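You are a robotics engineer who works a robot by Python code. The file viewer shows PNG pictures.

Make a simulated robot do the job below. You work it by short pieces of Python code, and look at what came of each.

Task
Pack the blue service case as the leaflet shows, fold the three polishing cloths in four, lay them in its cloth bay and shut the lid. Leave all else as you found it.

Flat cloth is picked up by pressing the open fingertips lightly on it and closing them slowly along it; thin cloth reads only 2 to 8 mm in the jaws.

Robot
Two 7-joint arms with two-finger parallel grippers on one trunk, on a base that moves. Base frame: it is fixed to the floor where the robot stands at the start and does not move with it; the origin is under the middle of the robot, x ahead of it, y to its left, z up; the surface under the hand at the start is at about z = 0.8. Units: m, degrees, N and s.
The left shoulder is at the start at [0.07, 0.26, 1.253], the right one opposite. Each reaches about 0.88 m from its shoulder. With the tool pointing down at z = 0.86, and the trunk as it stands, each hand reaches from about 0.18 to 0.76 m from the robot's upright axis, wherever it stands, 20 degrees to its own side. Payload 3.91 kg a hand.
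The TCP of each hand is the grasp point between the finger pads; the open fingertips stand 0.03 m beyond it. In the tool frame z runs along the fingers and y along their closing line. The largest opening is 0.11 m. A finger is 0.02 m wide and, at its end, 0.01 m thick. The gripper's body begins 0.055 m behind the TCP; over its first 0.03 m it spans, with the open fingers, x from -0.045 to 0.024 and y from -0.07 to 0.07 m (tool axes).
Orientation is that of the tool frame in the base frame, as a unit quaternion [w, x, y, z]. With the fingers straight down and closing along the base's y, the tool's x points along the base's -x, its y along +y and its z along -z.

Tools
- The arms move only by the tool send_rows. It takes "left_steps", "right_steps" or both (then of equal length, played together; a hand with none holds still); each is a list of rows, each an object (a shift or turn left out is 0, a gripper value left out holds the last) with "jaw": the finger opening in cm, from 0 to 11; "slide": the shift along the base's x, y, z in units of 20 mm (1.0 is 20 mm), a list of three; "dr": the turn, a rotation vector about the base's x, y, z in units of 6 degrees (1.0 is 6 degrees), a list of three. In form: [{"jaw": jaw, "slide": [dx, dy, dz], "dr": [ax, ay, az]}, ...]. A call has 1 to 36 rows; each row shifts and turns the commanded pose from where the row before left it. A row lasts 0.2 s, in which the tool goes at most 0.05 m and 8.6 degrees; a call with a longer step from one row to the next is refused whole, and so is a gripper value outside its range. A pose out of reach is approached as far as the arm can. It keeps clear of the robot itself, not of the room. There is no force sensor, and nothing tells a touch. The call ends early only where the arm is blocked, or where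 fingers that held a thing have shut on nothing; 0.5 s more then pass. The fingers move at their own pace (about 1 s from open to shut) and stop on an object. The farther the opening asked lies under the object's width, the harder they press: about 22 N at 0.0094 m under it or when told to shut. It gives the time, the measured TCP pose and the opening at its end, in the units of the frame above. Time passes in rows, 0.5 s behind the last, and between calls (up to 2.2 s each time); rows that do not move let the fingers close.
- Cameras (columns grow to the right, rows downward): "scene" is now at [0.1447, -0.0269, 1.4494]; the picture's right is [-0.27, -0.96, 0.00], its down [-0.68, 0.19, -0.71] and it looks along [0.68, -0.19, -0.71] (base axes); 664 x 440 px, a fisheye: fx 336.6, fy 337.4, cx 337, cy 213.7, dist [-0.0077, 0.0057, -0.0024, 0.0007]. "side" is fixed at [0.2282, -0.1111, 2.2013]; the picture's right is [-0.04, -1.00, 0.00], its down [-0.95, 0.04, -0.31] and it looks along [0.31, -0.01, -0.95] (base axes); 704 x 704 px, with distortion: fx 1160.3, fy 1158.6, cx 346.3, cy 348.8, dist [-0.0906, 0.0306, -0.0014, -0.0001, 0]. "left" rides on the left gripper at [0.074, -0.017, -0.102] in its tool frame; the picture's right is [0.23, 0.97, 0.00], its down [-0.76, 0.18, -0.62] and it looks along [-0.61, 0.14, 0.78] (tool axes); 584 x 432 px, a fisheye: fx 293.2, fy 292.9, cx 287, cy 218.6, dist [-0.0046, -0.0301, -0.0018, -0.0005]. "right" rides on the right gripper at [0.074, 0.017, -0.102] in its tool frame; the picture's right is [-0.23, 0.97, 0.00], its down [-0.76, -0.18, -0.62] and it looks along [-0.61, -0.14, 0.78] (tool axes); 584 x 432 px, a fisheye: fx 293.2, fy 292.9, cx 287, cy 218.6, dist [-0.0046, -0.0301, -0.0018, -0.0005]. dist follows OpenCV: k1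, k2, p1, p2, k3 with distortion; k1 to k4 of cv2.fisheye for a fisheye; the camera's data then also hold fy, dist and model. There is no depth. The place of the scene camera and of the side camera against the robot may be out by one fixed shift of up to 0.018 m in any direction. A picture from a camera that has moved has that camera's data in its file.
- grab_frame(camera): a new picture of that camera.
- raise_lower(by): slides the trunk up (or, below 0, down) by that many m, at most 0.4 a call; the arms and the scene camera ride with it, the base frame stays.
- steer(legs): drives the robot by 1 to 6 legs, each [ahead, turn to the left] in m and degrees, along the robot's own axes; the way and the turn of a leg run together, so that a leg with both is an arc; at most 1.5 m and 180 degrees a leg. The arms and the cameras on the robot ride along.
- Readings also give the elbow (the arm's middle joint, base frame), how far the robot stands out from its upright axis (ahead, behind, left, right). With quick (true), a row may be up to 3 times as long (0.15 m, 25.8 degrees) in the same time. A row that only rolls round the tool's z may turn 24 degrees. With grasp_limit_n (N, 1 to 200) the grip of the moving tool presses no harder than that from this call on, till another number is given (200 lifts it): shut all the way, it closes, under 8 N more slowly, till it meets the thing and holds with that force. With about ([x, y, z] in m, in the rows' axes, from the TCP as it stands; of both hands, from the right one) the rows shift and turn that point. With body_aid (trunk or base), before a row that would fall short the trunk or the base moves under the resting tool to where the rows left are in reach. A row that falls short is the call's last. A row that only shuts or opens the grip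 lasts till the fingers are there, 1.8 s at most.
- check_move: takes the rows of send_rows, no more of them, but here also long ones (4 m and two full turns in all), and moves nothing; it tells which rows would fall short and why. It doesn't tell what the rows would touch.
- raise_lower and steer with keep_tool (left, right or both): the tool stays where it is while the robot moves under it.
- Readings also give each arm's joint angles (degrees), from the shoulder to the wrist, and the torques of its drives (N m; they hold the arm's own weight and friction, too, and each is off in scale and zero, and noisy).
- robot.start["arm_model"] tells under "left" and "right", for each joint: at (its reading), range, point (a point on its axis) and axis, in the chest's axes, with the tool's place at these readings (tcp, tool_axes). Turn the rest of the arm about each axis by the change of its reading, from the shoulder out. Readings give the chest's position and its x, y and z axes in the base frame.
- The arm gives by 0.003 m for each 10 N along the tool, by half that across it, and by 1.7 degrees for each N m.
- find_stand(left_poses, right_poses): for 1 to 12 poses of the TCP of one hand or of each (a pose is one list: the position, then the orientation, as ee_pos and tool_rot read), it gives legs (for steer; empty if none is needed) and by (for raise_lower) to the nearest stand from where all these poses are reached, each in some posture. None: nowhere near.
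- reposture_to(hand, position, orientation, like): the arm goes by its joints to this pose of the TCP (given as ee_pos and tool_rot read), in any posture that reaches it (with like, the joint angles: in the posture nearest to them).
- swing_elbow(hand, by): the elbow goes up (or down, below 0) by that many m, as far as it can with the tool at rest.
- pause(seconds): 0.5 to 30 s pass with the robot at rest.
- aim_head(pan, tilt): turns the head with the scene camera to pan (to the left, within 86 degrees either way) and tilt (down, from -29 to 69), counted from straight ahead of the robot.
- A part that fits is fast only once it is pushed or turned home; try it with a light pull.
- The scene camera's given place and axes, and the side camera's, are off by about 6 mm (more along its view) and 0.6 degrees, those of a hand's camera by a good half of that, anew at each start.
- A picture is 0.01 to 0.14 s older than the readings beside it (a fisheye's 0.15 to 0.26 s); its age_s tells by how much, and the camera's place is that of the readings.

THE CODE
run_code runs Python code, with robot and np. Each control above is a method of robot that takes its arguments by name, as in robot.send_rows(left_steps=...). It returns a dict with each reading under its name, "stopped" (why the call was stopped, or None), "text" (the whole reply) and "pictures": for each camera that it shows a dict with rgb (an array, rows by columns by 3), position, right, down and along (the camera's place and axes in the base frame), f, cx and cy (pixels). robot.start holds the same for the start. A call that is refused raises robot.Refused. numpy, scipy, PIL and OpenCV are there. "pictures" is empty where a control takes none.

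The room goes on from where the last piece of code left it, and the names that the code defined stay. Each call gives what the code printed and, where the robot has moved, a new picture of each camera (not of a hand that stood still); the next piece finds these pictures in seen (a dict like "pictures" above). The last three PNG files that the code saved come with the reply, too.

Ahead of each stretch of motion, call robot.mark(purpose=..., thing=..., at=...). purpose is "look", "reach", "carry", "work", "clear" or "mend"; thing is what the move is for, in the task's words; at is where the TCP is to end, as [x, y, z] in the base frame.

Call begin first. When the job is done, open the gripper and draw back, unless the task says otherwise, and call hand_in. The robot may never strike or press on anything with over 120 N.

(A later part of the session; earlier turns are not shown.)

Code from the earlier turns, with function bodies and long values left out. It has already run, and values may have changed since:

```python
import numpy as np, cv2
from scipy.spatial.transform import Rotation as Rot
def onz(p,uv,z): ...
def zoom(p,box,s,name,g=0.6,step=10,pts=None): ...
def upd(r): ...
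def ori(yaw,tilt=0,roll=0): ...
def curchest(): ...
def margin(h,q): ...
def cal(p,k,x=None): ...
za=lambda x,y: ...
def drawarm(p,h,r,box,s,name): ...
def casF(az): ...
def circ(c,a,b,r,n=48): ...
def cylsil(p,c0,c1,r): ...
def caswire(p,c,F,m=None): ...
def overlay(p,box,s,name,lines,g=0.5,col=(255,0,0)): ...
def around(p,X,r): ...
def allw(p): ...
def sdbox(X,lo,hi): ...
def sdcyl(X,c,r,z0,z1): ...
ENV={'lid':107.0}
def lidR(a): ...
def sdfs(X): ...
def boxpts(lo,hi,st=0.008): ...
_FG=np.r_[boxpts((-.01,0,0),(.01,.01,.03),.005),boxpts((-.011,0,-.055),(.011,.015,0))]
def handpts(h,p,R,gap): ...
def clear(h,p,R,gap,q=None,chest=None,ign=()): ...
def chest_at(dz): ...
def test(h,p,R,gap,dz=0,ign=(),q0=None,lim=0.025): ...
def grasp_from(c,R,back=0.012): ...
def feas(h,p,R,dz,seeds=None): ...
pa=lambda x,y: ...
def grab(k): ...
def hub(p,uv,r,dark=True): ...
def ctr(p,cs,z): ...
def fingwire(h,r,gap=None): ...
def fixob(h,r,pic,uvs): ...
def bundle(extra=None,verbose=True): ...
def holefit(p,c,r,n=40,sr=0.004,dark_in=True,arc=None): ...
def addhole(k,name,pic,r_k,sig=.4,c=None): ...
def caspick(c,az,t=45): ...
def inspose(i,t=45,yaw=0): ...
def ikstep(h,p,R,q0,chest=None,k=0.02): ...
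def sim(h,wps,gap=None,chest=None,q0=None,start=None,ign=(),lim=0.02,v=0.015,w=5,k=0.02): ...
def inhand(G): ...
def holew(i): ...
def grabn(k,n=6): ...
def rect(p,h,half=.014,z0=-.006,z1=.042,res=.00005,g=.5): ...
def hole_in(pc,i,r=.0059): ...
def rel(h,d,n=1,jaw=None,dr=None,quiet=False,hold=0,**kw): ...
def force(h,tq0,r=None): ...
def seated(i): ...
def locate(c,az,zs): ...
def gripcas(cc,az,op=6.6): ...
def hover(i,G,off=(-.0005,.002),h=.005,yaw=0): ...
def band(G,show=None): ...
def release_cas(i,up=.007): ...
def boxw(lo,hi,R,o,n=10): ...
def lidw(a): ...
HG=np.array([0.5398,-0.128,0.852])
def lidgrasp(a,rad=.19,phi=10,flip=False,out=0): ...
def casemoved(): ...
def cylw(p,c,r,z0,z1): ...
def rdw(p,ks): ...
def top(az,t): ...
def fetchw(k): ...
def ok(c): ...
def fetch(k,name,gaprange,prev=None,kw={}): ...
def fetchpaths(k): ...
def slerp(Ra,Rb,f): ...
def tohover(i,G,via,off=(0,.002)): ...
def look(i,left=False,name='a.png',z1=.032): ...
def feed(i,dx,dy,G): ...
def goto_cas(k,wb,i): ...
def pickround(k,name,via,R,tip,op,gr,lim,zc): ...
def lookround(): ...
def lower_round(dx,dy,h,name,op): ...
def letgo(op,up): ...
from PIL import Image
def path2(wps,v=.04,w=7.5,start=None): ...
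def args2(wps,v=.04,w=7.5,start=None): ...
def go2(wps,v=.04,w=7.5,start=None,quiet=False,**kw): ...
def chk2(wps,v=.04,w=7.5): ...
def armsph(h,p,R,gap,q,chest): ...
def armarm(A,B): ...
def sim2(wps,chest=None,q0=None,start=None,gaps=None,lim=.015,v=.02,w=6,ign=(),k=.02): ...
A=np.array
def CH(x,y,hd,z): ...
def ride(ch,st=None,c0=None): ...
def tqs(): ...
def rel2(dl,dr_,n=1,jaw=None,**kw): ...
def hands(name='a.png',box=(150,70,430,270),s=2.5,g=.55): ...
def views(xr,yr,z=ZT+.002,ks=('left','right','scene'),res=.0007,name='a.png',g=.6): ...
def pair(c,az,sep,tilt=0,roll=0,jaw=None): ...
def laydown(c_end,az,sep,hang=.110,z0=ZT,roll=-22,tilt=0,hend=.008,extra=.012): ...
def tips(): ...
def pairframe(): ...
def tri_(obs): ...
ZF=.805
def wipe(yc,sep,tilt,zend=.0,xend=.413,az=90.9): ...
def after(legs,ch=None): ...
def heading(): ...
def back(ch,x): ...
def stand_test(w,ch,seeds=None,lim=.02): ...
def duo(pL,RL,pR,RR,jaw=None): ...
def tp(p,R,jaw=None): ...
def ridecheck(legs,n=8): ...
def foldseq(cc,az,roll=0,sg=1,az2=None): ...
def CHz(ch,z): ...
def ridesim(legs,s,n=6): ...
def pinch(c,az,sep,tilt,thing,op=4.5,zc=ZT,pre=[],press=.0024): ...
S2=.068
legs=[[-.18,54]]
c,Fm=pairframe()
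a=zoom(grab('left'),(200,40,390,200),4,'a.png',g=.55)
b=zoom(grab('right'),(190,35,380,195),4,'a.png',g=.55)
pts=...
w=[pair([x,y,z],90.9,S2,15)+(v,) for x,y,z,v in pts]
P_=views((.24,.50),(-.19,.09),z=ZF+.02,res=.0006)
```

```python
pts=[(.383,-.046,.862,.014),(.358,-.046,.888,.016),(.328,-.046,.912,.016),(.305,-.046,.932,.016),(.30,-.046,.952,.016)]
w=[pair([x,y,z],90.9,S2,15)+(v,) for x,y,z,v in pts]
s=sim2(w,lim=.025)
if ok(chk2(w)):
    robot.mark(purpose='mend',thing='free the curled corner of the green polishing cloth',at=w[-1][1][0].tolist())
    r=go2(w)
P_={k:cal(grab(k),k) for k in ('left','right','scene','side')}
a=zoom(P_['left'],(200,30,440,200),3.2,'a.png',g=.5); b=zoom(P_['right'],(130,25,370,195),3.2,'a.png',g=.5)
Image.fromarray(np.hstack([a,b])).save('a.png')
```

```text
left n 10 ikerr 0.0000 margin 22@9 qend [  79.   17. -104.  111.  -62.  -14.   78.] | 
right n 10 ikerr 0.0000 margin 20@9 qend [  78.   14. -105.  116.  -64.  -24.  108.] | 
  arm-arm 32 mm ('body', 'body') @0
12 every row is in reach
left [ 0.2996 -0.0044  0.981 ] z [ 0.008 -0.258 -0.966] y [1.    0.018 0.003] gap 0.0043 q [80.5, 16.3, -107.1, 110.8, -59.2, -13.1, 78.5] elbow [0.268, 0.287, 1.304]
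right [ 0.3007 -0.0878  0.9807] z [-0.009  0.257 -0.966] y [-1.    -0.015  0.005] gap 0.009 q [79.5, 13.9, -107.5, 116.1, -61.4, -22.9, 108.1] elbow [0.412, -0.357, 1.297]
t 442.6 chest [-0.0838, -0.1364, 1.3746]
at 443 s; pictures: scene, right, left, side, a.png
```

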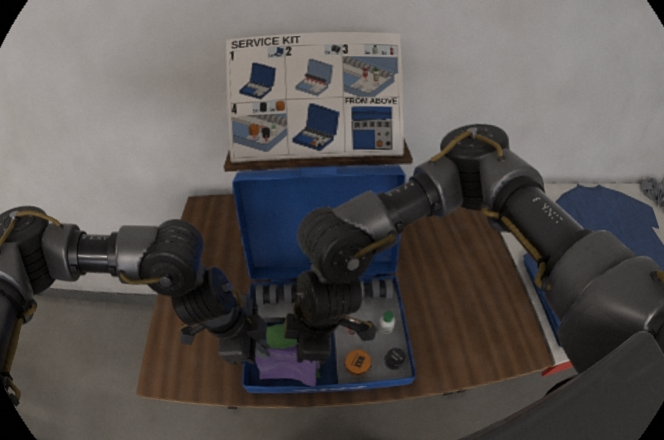

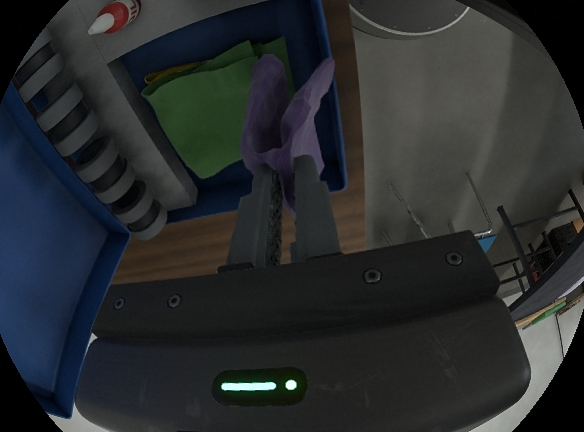

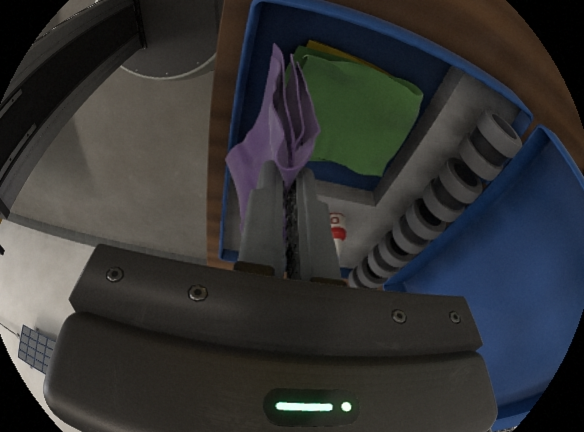

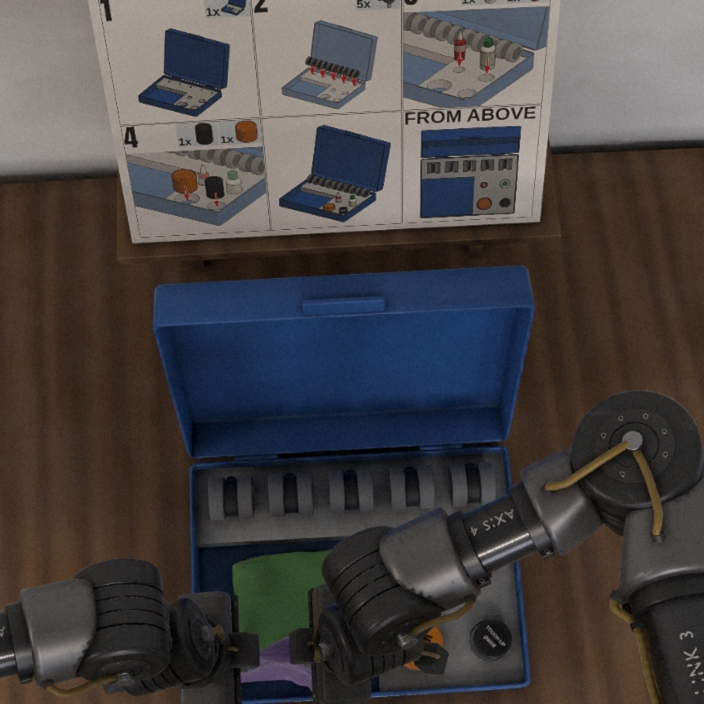

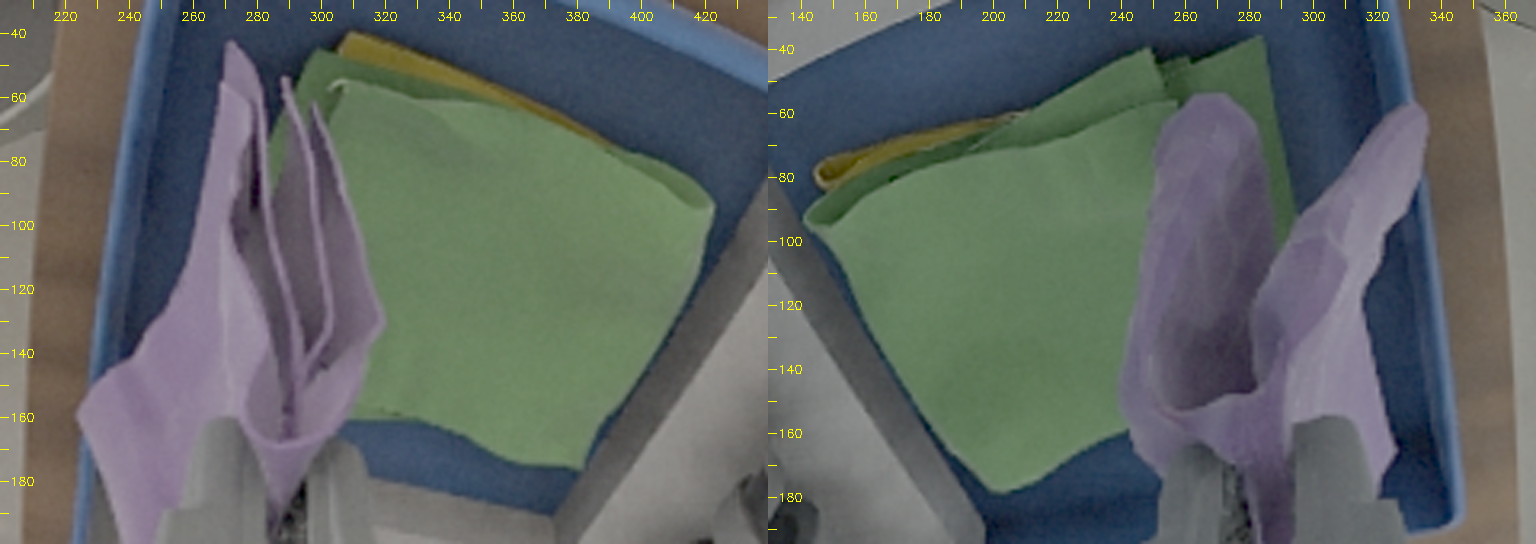

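```python
P_={k:cal(grabn(k,3),k) for k in ('left','right','scene','side')}
c,Fm=pairframe(); print(c)
a=zoom(P_['right'],(225,25,345,125),6,'a.png',g=.45); b=zoom(P_['left'],(255,25,375,125),6,'a.png',g=.45)
Image.fromarray(np.hstack([a,b])).save('a.png')
for nm,uv in dict(bottom=(284.5,36),L2=(261,43),L3=(249,40),top=(257,56)).items(): print('green',nm,onz(P_['right'],uv,.815).round(3))
print('green back-right',tri_({'right':(141,93),'left':(381,176)}),'back-left',tri_({'right':(203,178),'left':(423,94)}))
print('purple trailing crease corner',tri_({'right':(333,58),'left':(224,159)}))
# purple corners assumed 0.104 under the tips
for nm,k,uv in (('lead crease','right',(270,54)),('free1','left',(272,42)),('free2','left',(269,55)),('free3','left',(288,53)),('free4','left',(298,62))): print(nm,(onz(P_[k],uv,c[2]-.104)-c).round(3))
```

```text
[ 0.3001 -0.0461  0.9519]
green bottom [ 0.288 -0.112  0.815]
green L2 [ 0.309 -0.111  0.815]
green L3 [ 0.318 -0.116  0.815]
green top [ 0.315 -0.099  0.815]
green back-right (array([ 0.4285, -0.1029,  0.8228]), [np.float64(0.7), np.float64(0.6)]) back-left (array([0.4106, 0.0141, 0.8328]), [np.float64(1.8), np.float64(2.3)])
purple trailing crease corner (array([ 0.2563, -0.1   ,  0.8539]), [np.float64(0.1), np.float64(0.1)])
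lead crease [ 0.001 -0.064 -0.104]
free1 [-0.024  0.068 -0.104]
free2 [-0.023  0.057 -0.104]
free3 [-0.01   0.062 -0.104]
free4 [-0.001  0.057 -0.104]
at 443 s; pictures: a.png
```

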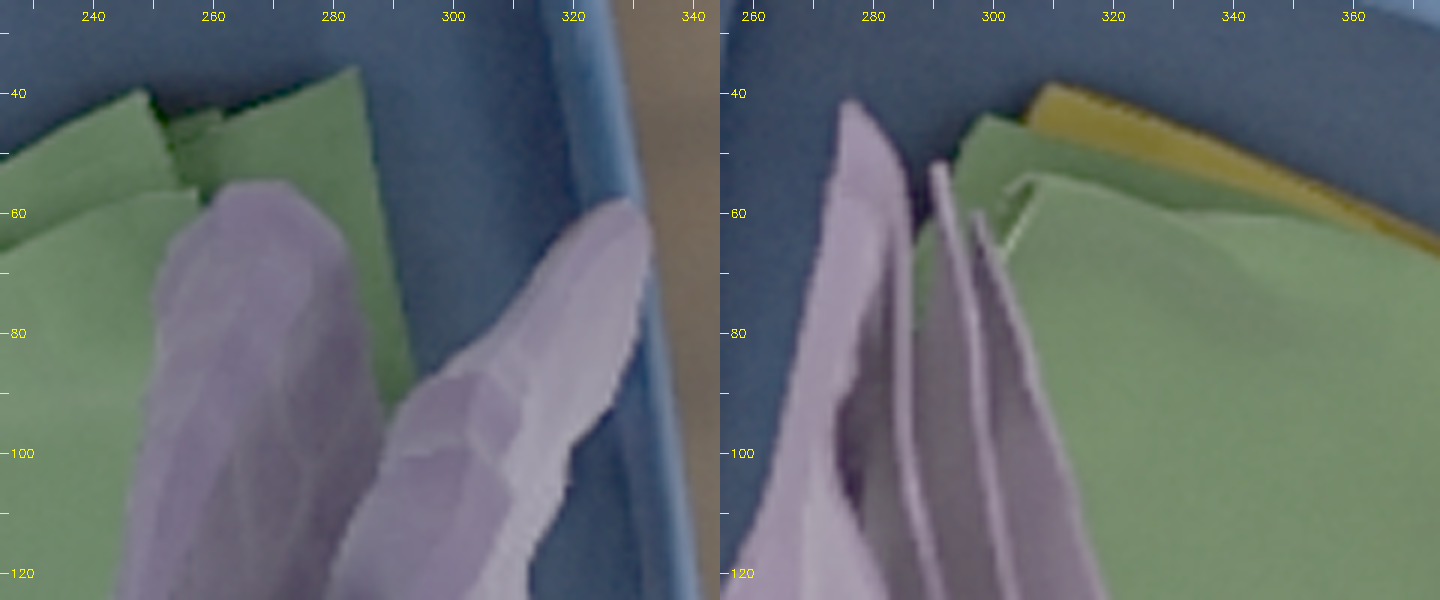

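```python
pts=[(.297,-.046,.934,.012),(.305,-.046,.922,.01),(.331,-.046,.904,.014),(.356,-.046,.884,.014),(.379,-.046,.862,.014),(.396,-.046,.8425,.012)]
w=[pair([x,y,z],90.9,S2,15)+(v,) for x,y,z,v in pts]
s=sim2(w,lim=.025)
if ok(chk2(w)):
    robot.mark(purpose='carry',thing='purple polishing cloth into the cloth bay',at=w[-1][1][0].tolist())
    r=go2(w)
zoom(grabn('right',5),(200,60,480,250),4.6,'a.png',g=.45); zoom(grabn('left',5),(85,60,350,250),4.6,'b.png',g=.45)
P_['side']=cal(grabn('side',3),'side'); zoom(P_['side'],(210,540,380,690),5,'c.png',g=.6);
```

```text
left n 10 ikerr 0.0000 margin 26@0 qend [  70.    8. -108.   73.  -52.   -4.   52.] | 
right n 10 ikerr 0.0000 margin 24@0 qend [  68.   15. -107.   85.  -50.  -16.   76.] | 
  arm-arm 32 mm ('body', 'body') @0
16 every row is in reach
left [ 0.3959 -0.0049  0.8721] z [ 0.004 -0.261 -0.965] y [1.    0.009 0.002] gap 0.0043 q [71.5, 7.3, -111.7, 73.7, -49.6, -2.5, 53.7] elbow [0.271, 0.228, 1.243]
right [ 0.3966 -0.0872  0.8714] z [-0.     0.257 -0.966] y [-1.    -0.014 -0.003] gap 0.009 q [70.2, 14.4, -110.9, 85.9, -47.4, -15.1, 78.2] elbow [0.394, -0.364, 1.237]
t 446.9 chest [-0.0836, -0.1363, 1.3743]
at 447 s; pictures: scene, right, left, side, a.png, b.png, c.png
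```

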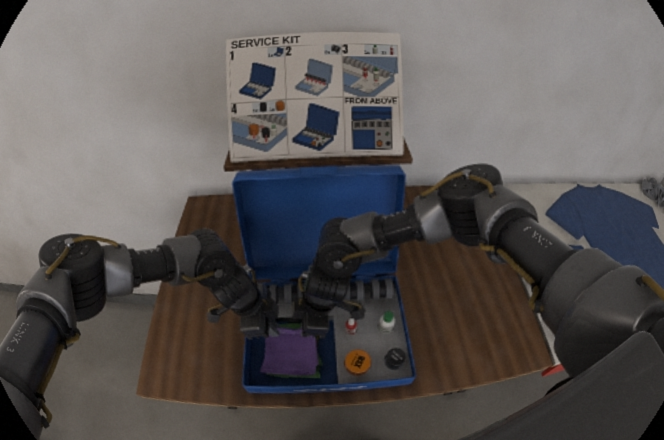

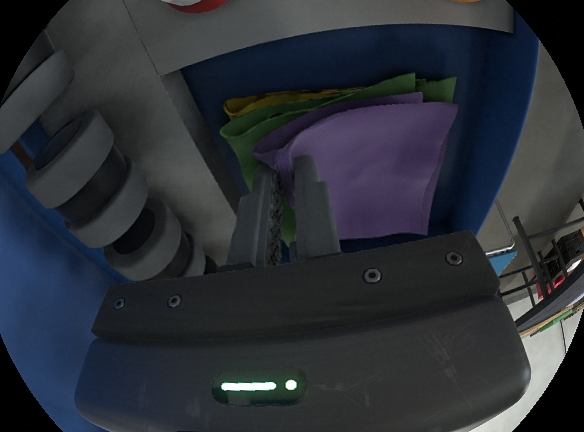

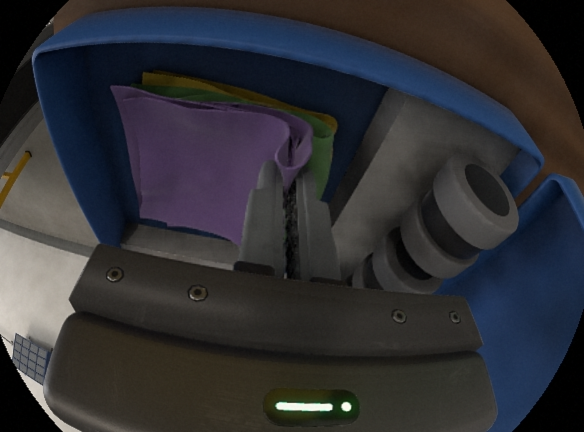

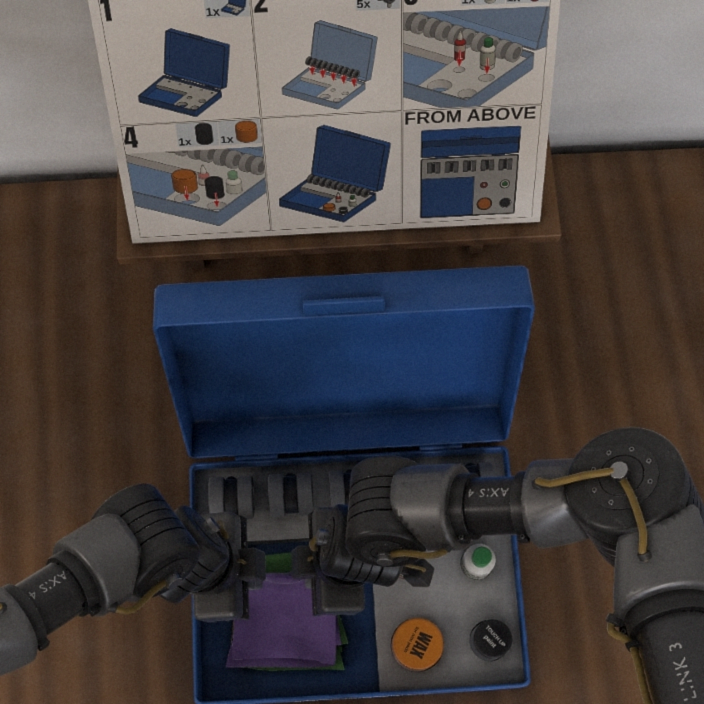

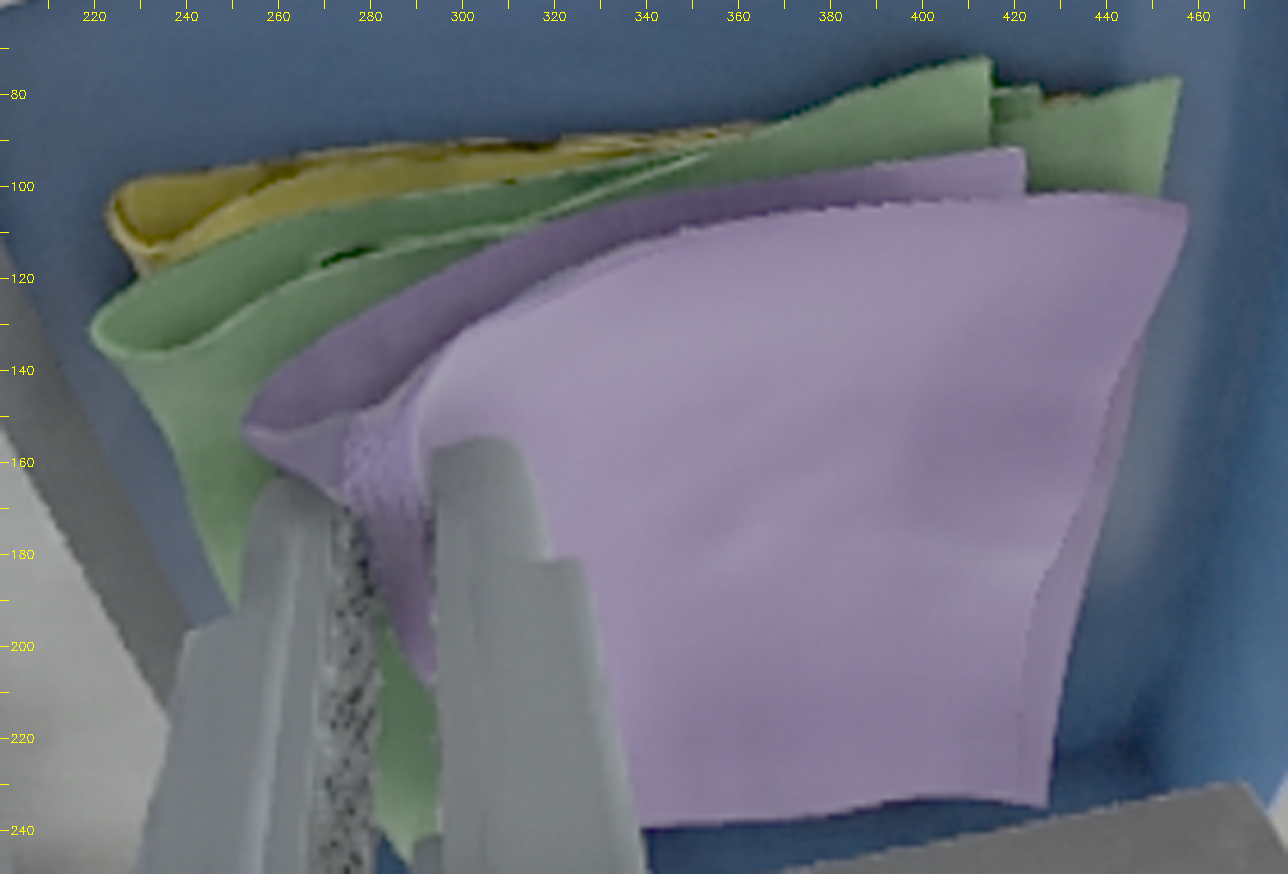

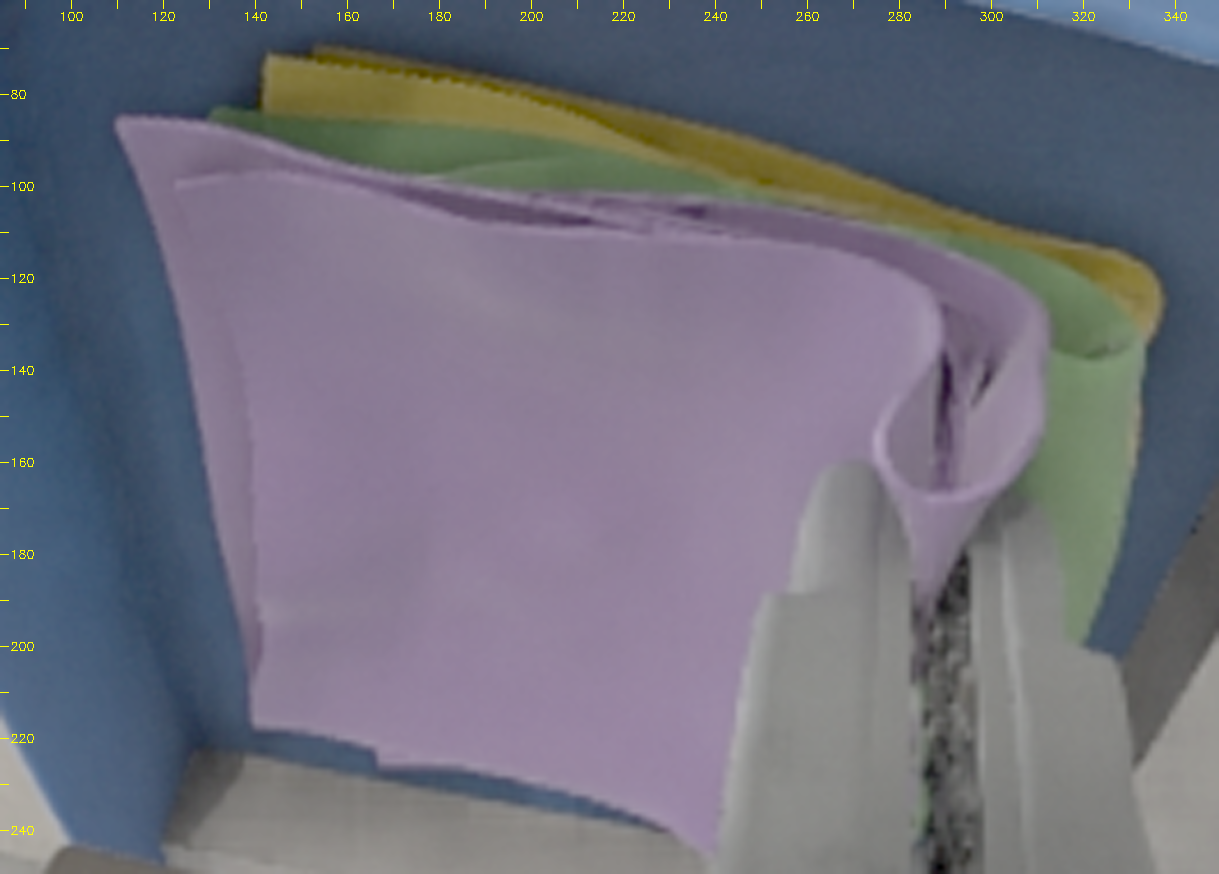

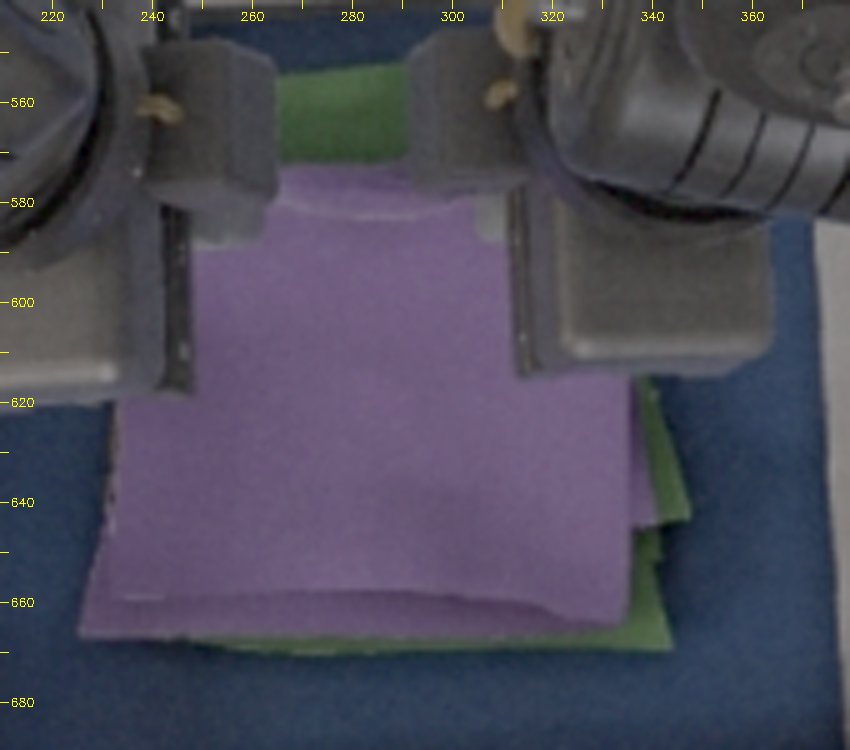

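```python
w=[pair([.409,-.046,.851],90.9,S2,15)+(.007,),pair([.418,-.046,.868],90.9,S2,15)+(.01,),pair([.405,-.046,.905],90.9,S2+.03,15)+(.025,)]
s=sim2(w,gaps={'left':.03,'right':.03})
if ok(chk2(w)):
    robot.mark(purpose='clear',thing='purple polishing cloth',at=w[-1][1][0].tolist())
    r=upd(robot.send_rows(left_steps=[{'jaw':2.8}],right_steps=[{'jaw':2.8}]))
    r=go2(w)
P_=views((.24,.50),(-.19,.09),z=ZF+.02,res=.0006); hands('b.png',box=(100,30,480,270),s=2)
P_['side']=cal(grabn('side',3),'side'); zoom(P_['side'],(210,530,380,690),5,'c.png',g=.6);
```

```text
left n 5 ikerr 0.0000 margin 27@4 qend [  77.   11. -106.   81.  -57.   -2.   57.] | 
right n 5 ikerr 0.0000 margin 29@4 qend [  75.   19. -106.   95.  -55.  -14.   82.] | 
  arm-arm 32 mm ('body', 'body') @0
7 every row is in reach
left [0.4032 0.0116 0.9342] z [-0.    -0.258 -0.966] y [ 1.     0.018 -0.005] gap 0.0281 q [78.4, 10.8, -109.8, 81.6, -54.0, -0.3, 58.8] elbow [0.278, 0.254, 1.288]
right [ 0.4056 -0.1028  0.9349] z [ 0.001  0.258 -0.966] y [-1.    -0.014 -0.005] gap 0.0281 q [77.3, 18.4, -109.1, 95.2, -52.6, -13.3, 84.1] elbow [0.409, -0.388, 1.283]
t 449.3 chest [-0.0842, -0.1364, 1.3739]
at 449 s; pictures: scene, right, left, side, a.png, b.png, c.png
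```

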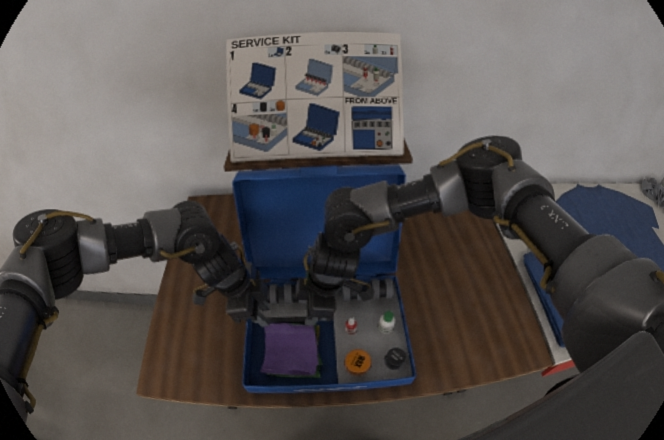

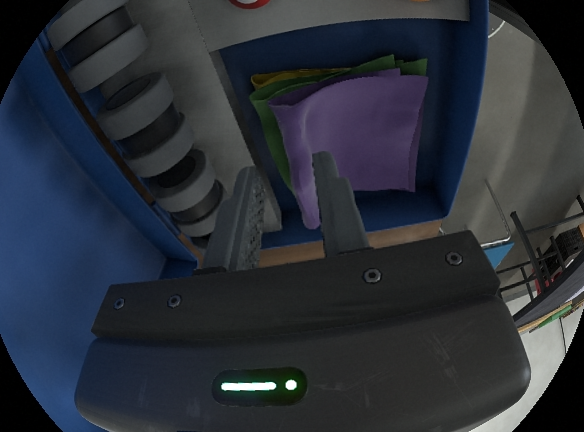

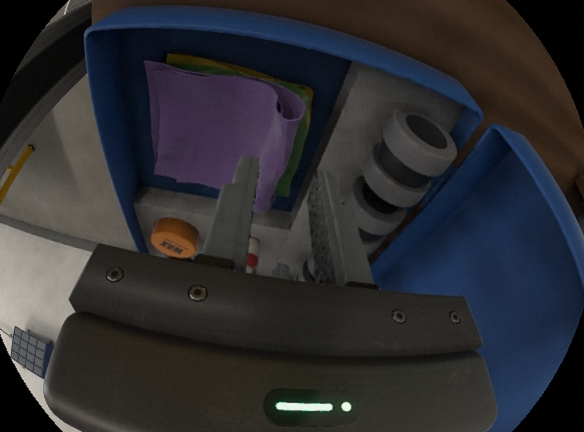

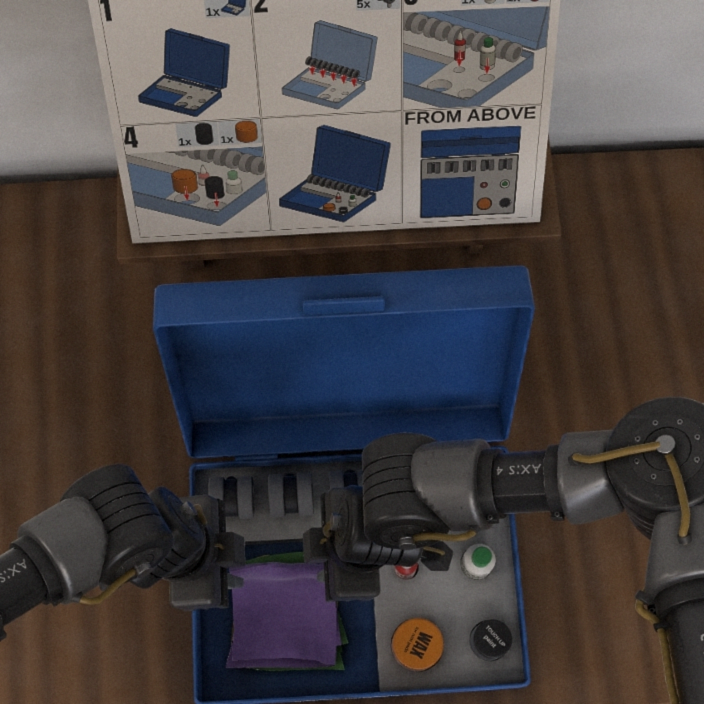

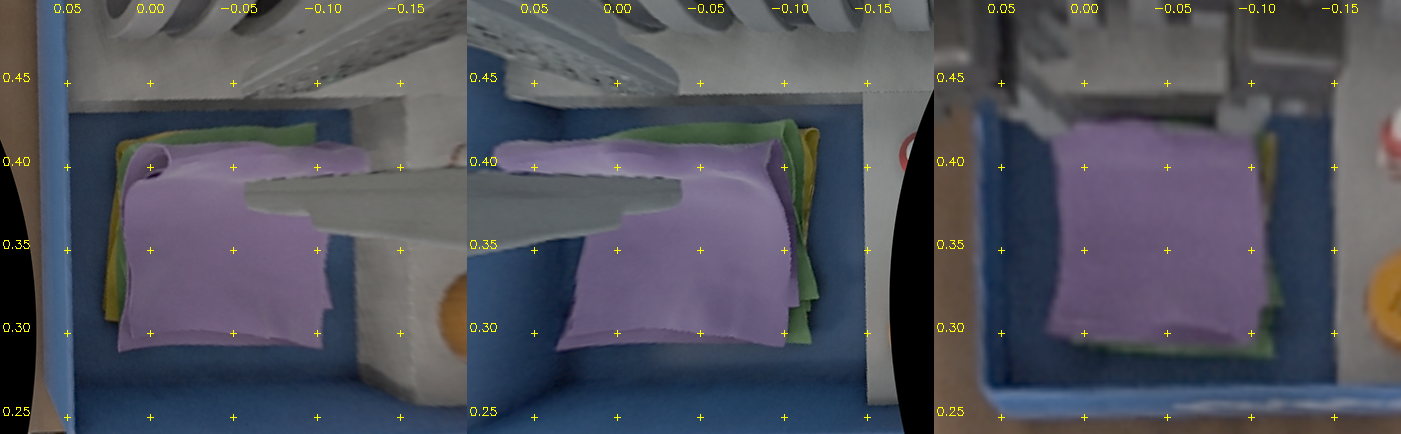

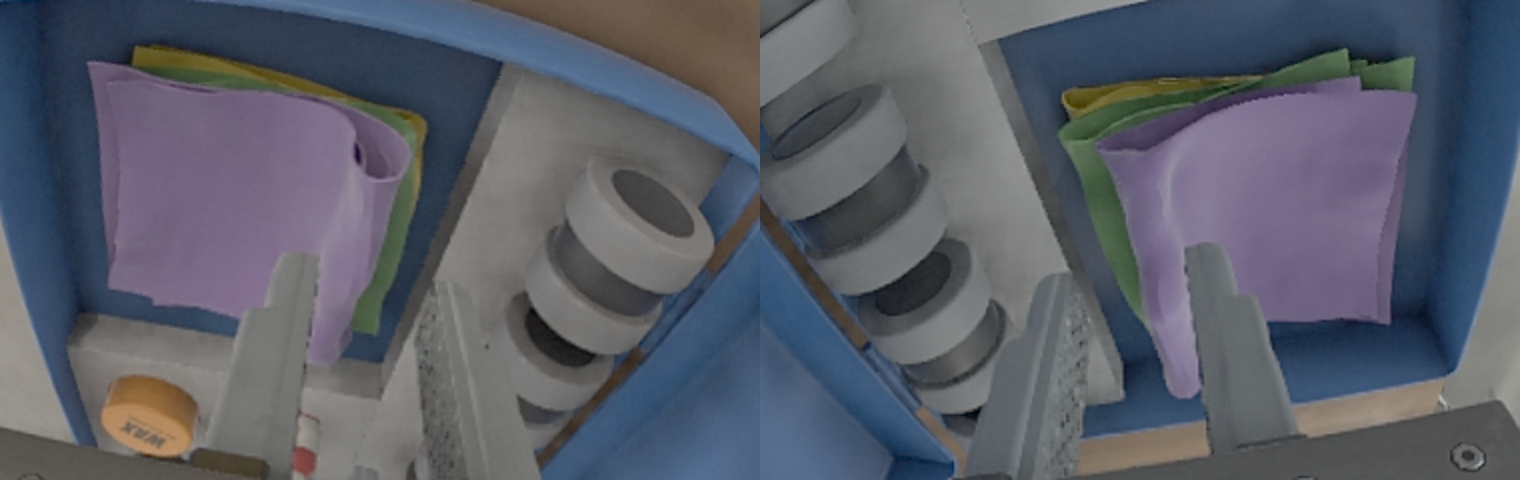

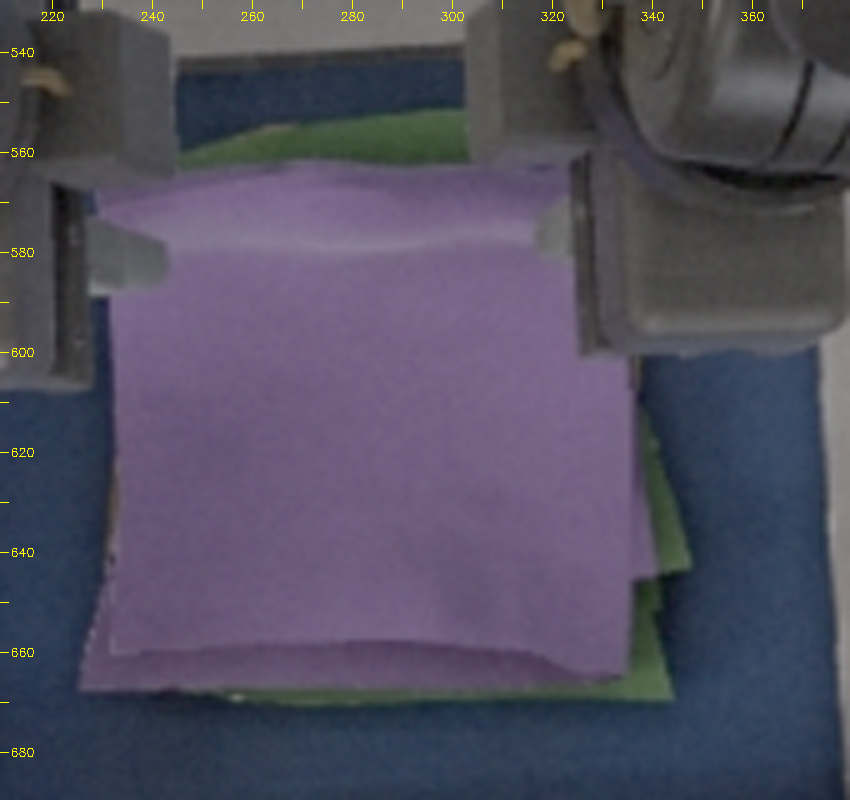

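```python
print('left end top',tri_({'left':(289,120),'right':(311,228)}))
print('right end top',tri_({'left':(260,211),'right':(285,106)}))
print('right end back',tri_({'left':(272,203),'right':(269,104)}))
print('near-left corner',tri_({'left':(144,61),'right':(415,191),'side':(226,667)}))
print('near-right corner',tri_({'left':(155,174),'right':(428,77),'side':(335,665)}))
a=zoom(P_['left'],(235,70,335,220),5,'a.png',g=.45); b=zoom(P_['right'],(240,85,340,235),5,'a.png',g=.45)
Image.fromarray(np.hstack([a,b])).save('a.png')
```

```text
left end top (array([0.4027, 0.0147, 0.8648]), [np.float64(3.1), np.float64(2.1)])
right end top (array([ 0.4026, -0.1022,  0.8459]), [np.float64(0.5), np.float64(0.8)])
right end back (array([ 0.4133, -0.1003,  0.8353]), [np.float64(1.2), np.float64(1.7)])
near-left corner (array([0.2956, 0.023 , 0.8352]), [np.float64(1.4), np.float64(0.5), np.float64(1.2)])
near-right corner (array([ 0.2939, -0.1012,  0.8273]), [np.float64(0.7), np.float64(0.8), np.float64(1.0)])
at 449 s; pictures: a.png
```

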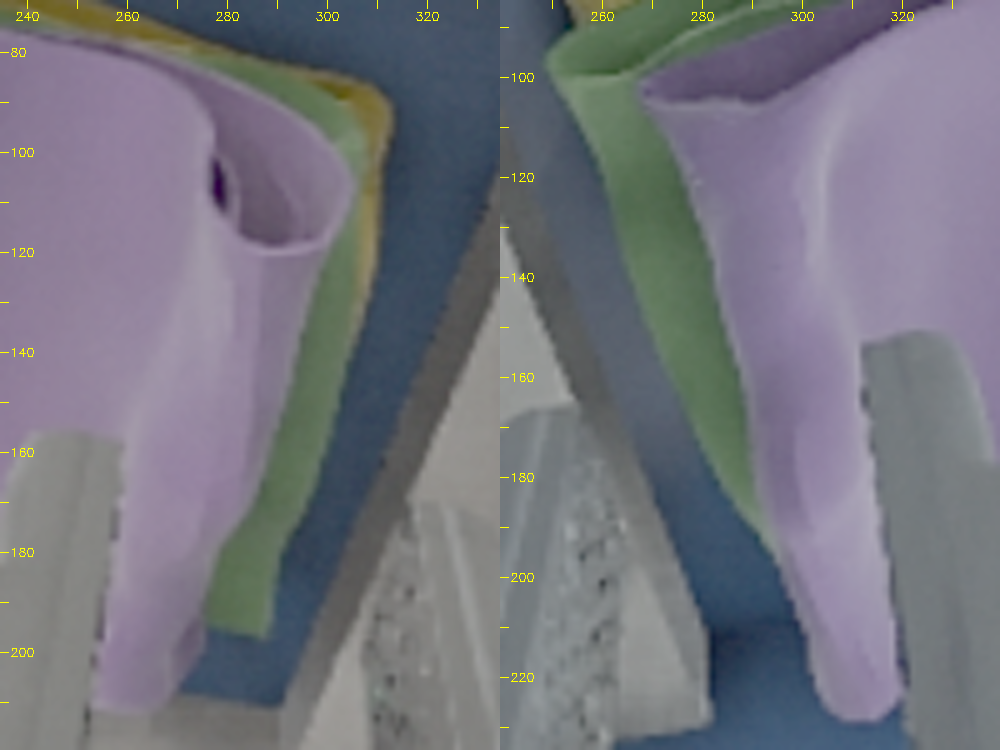

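```python
pd=cal(grabn('side',4),'side'); overlay(pd,(140,250,550,470),3.4,'a.png',lidw(105.5),g=.55)
print(_FG[np.argsort(-_FG[:,2])][:12].round(4))
```

```text
[[-0.01   0.     0.03 ]
 [-0.01   0.005  0.03 ]
 [-0.005  0.     0.03 ]
 [-0.01   0.01   0.03 ]
 [-0.005  0.005  0.03 ]
 [ 0.     0.005  0.03 ]
 [ 0.     0.     0.03 ]
 [-0.005  0.01   0.03 ]
 [ 0.     0.01   0.03 ]
 [ 0.005  0.     0.03 ]
 [ 0.005  0.005  0.03 ]
 [ 0.005  0.01   0.03 ]]
at 449 s; pictures: a.png
```

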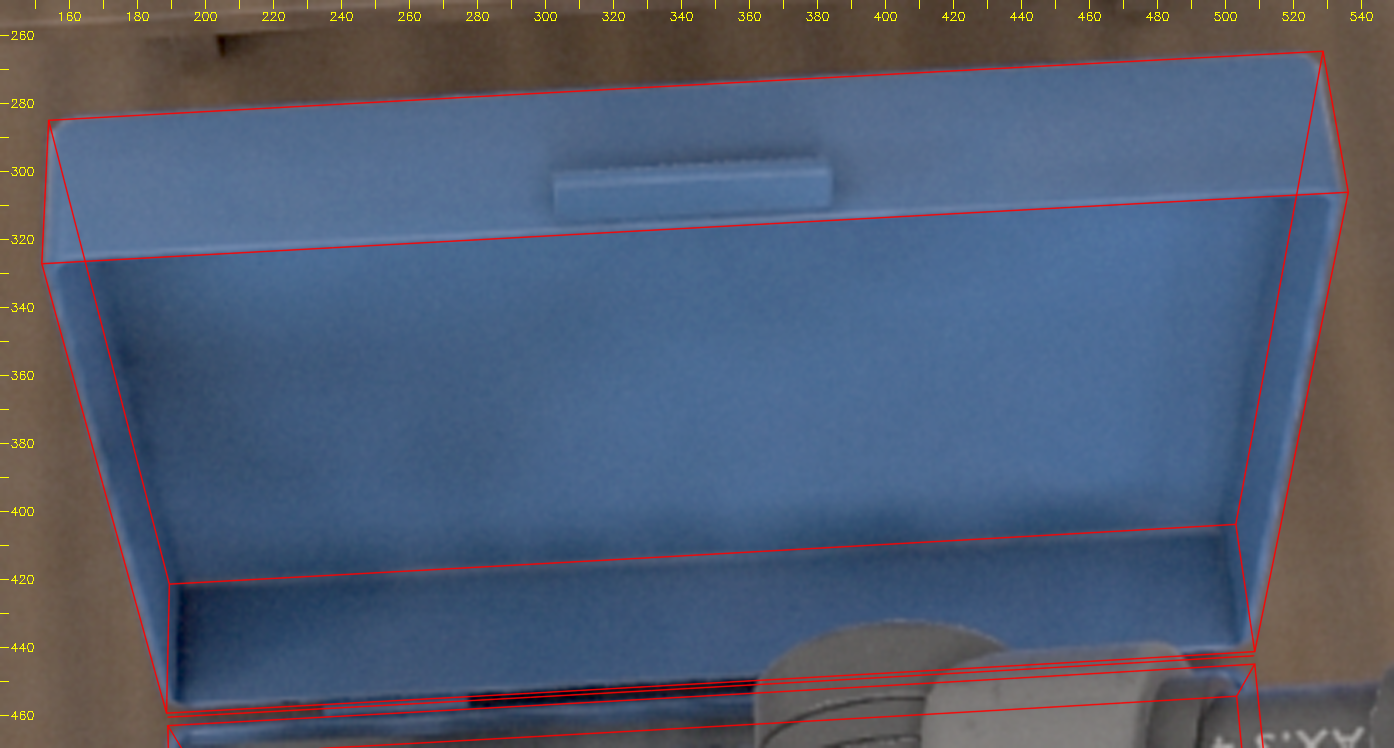

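```python
def lidgR(a,rad=.24,phi=10,flip=False,out=0,depth=.022,up=.025,pitch=0):
    Rl=lidR(a); s_,c_=np.sin(np.radians(phi)),np.cos(np.radians(phi))
    z=A([s_,c_,0]); x=A([c_,-s_,0])*(-1 if flip else 1); L=np.c_[x,np.cross(z,x),z]
    L=Rot.from_rotvec(-A([c_,-s_,0])*np.radians(pitch)).as_matrix()@L
    R=Rl@L; tip=HG+Rl@[-rad,-.19+depth,up]; return tip-R[:,2]*(.03+out),R
wsm=[pair([.374,-.043,.862],90.9,.072,15,0,1.2)+(.025,),pair([.381,-.043,.846],90.9,.072,15)+(.01,),pair([.402,-.043,.834],90.9,.072,15)+(.008,)]
s0=sim2(wsm,lim=.02)
Lrest=tp([.33,.165,.935],ori(-85,30),4.5)
def lidsim(s0,rad,phi,flip,pitch=0):
    G=lambda a,o=0:lidgR(a,rad,phi,flip,o,pitch=pitch)
    pp,Rp=G(105.5,.06); ENV['lid']=105.5
    w=[pair([.402,-.043,.875],90.9,.08,15),(tp([.37,.06,.925],ori(-88,22)),tp([.41,-.17,.935],ori(88,25))),(Lrest,(pp+[-.075,-.03,-.02],slerp(ori(88,25),Rp,.8),8.5)),(None,(pp,Rp)),(None,G(105.5))]
    s=sim2(w,**s0,lim=.02); q=s['q0']['right']; worst={}; mm=999; me=0
    for a in list(np.arange(105.5,4,-5))+[3.5]:
        ENV['lid']=a; p,R=G(a); q,e=ikstep('right',p,R,q); mm=min(mm,margin('right',q)); me=max(me,e)
        for kk,d in clear('right',p,R,.056,q).items():
            if d<worst.get(kk,(9,))[0]: worst[kk]=(d,a)
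    ENV['lid']=105.5
    print('  arc margin %.0f err %.4f'%(mm,me),q.round(0),', '.join('%s-%s %.0f@%d'%(k[0],k[1],d*1000,a) for k,(d,a) in sorted(worst.items(),key=lambda x:x[1][0]) if d<.025))
    return w
for rad,phi,flip in ((.24,10,False),(.24,10,True),(.24,25,False),(.24,25,True)):
    print('==',rad,phi,flip); lidsim(s0,rad,phi,flip)
```

```text
left n 6 ikerr 0.0000 margin 30@5 qend [  70.    7. -110.   70.  -50.   -2.   51.] | 
right n 6 ikerr 0.0000 margin 32@0 qend [  68.   14. -109.   83.  -48.  -15.   75.] | 
  arm-arm 36 mm ('body', 'body') @3
== 0.24 10 False
left n 32 ikerr 0.0000 margin 29@2 qend [ 70.  46. -95.  99. -52.   6.  41.] | 
right n 32 ikerr 0.0001 margin 13@28 qend [ 70.  36. -93.  29. -32.  84.  53.] | fing-shelf 7@31, fing-lid 15@31
  arm-arm 38 mm ('body', 'body') @0
  arc margin 27 err 0.0000 [ 10.  56. -75.  84.  19.  52. -49.] fing-lid 1@105, fing-rim 1@3, fing-paint 2@3, fing-insert 20@3, fing-shelf 21@105, body-shelf 21@105
== 0.24 10 True
left n 41 ikerr 0.0000 margin 29@2 qend [ 69.  46. -94.  99. -53.   6.  41.] | 
right n 41 ikerr 0.0000 margin 20@37 qend [ 66.  39. -98.  36.  12.  81. -90.] | fing-shelf 7@40, fing-lid 15@40
  arm-arm 38 mm ('body', 'body') @0
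  arc margin 0 err 0.0795 [  43.   40. -147.   58.   84.   34. -172.] fing-lid 1@105, fing-rim 1@3, fing-paint 2@3, fing-insert 20@3, fing-shelf 21@105, body-shelf 21@105
== 0.24 25 False
left n 33 ikerr 0.0000 margin 29@2 qend [ 70.  46. -95.  99. -52.   6.  41.] | 
right n 33 ikerr 0.0000 margin 20@29 qend [  79.   33. -107.   30.  -43.   80.   46.] | fing-shelf 2@30, fing-leaflet 15@32, fing-lid 15@31, body-shelf 16@32
  arm-arm 38 mm ('body', 'body') @0
  arc margin 26 err 0.0000 [  4.  55. -79.  90.  38.  38. -45.] fing-rim 1@3, fing-lid 1@30, fing-paint 2@3, body-shelf 16@105, fing-shelf 17@105, fing-insert 20@3
== 0.24 25 True
left n 41 ikerr 0.0000 margin 29@2 qend [ 69.  46. -94.  99. -53.   6.  41.] | 
right n 41 ikerr 0.0000 margin 30@37 qend [  79.   39. -112.   42.  -14.   75. -109.] | fing-shelf 2@38, fing-leaflet 15@40, fing-lid 15@39, body-shelf 16@40
  arm-arm 38 mm ('body', 'body') @0
  arc margin 0 err 0.1107 [  40.   40. -147.   59.   84.   21. -172.] fing-rim 1@3, fing-lid 1@30, fing-paint 2@3, body-shelf 16@105, fing-shelf 17@105, fing-insert 20@3, j5-table 24@3
at 449 s; pictures: none, as the robot has not moved
```

```python
wup=[pair([.403,-.043,.872],90.9,.08,15)+(.02,),(tp([.37,.05,.925],ori(-88,22)),tp([.405,-.15,.935],ori(88,22)))]
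s=sim2(wsm+wup,lim=.02)
if ok(chk2(wsm+wup,w=8)):
    robot.mark(purpose='work',thing='smooth the crease of the purple polishing cloth',at=wsm[-1][1][0].tolist())
    r=go2(wsm,w=8)
    if not r['stopped']:
        robot.mark(purpose='clear',thing='purple polishing cloth',at=wup[-1][1][0].tolist())
        r=go2(wup,w=8)
P_=views((.24,.50),(-.19,.09),z=ZF+.022,res=.0006); hands('b.png',box=(140,50,460,270),s=2.4,g=.5)
P_['side']=cal(grabn('side',3),'side'); zoom(P_['side'],(210,530,380,690),5,'c.png',g=.6);
```

```text
left n 13 ikerr 0.0000 margin 29@8 qend [  75.   25. -102.   94.  -54.   -2.   54.] | 
right n 13 ikerr 0.0000 margin 31@7 qend [  74.   34. -101.  107.  -52.  -16.   79.] | 
  arm-arm 36 mm ('body', 'body') @3
14 every row is in reach
left [0.4015 0.     0.8631] z [ 0.006 -0.259 -0.966] y [1.    0.017 0.002] gap 0.0122 q [70.7, 6.8, -112.2, 70.9, -48.7, -1.5, 52.4] elbow [0.27, 0.225, 1.238]
right [ 0.403  -0.0862  0.8627] z [-0.01   0.259 -0.966] y [-1.    -0.023  0.004] gap 0.0119 q [70.0, 13.5, -112.1, 82.8, -45.8, -12.8, 76.4] elbow [0.393, -0.359, 1.235]
t 451.6 chest [-0.0836, -0.1365, 1.3743]
left [0.3696 0.0617 0.9527] z [ 0.014 -0.375 -0.927] y [0.999 0.032 0.002] gap 0.0122 q [78.0, 24.7, -107.5, 94.4, -49.7, -0.5, 56.2] elbow [0.238, 0.336, 1.2909]
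right [ 0.4037 -0.1623  0.9627] z [ 0.013  0.371 -0.929] y [-0.999  0.033 -0.001] gap 0.0119 q [77.8, 32.7, -107.6, 107.2, -47.1, -14.7, 81.3] elbow [0.397, -0.48, 1.294]
t 453.1 chest [-0.0845, -0.1366, 1.3735]
at 453 s; pictures: scene, right, left, side, a.png, b.png, c.png
```

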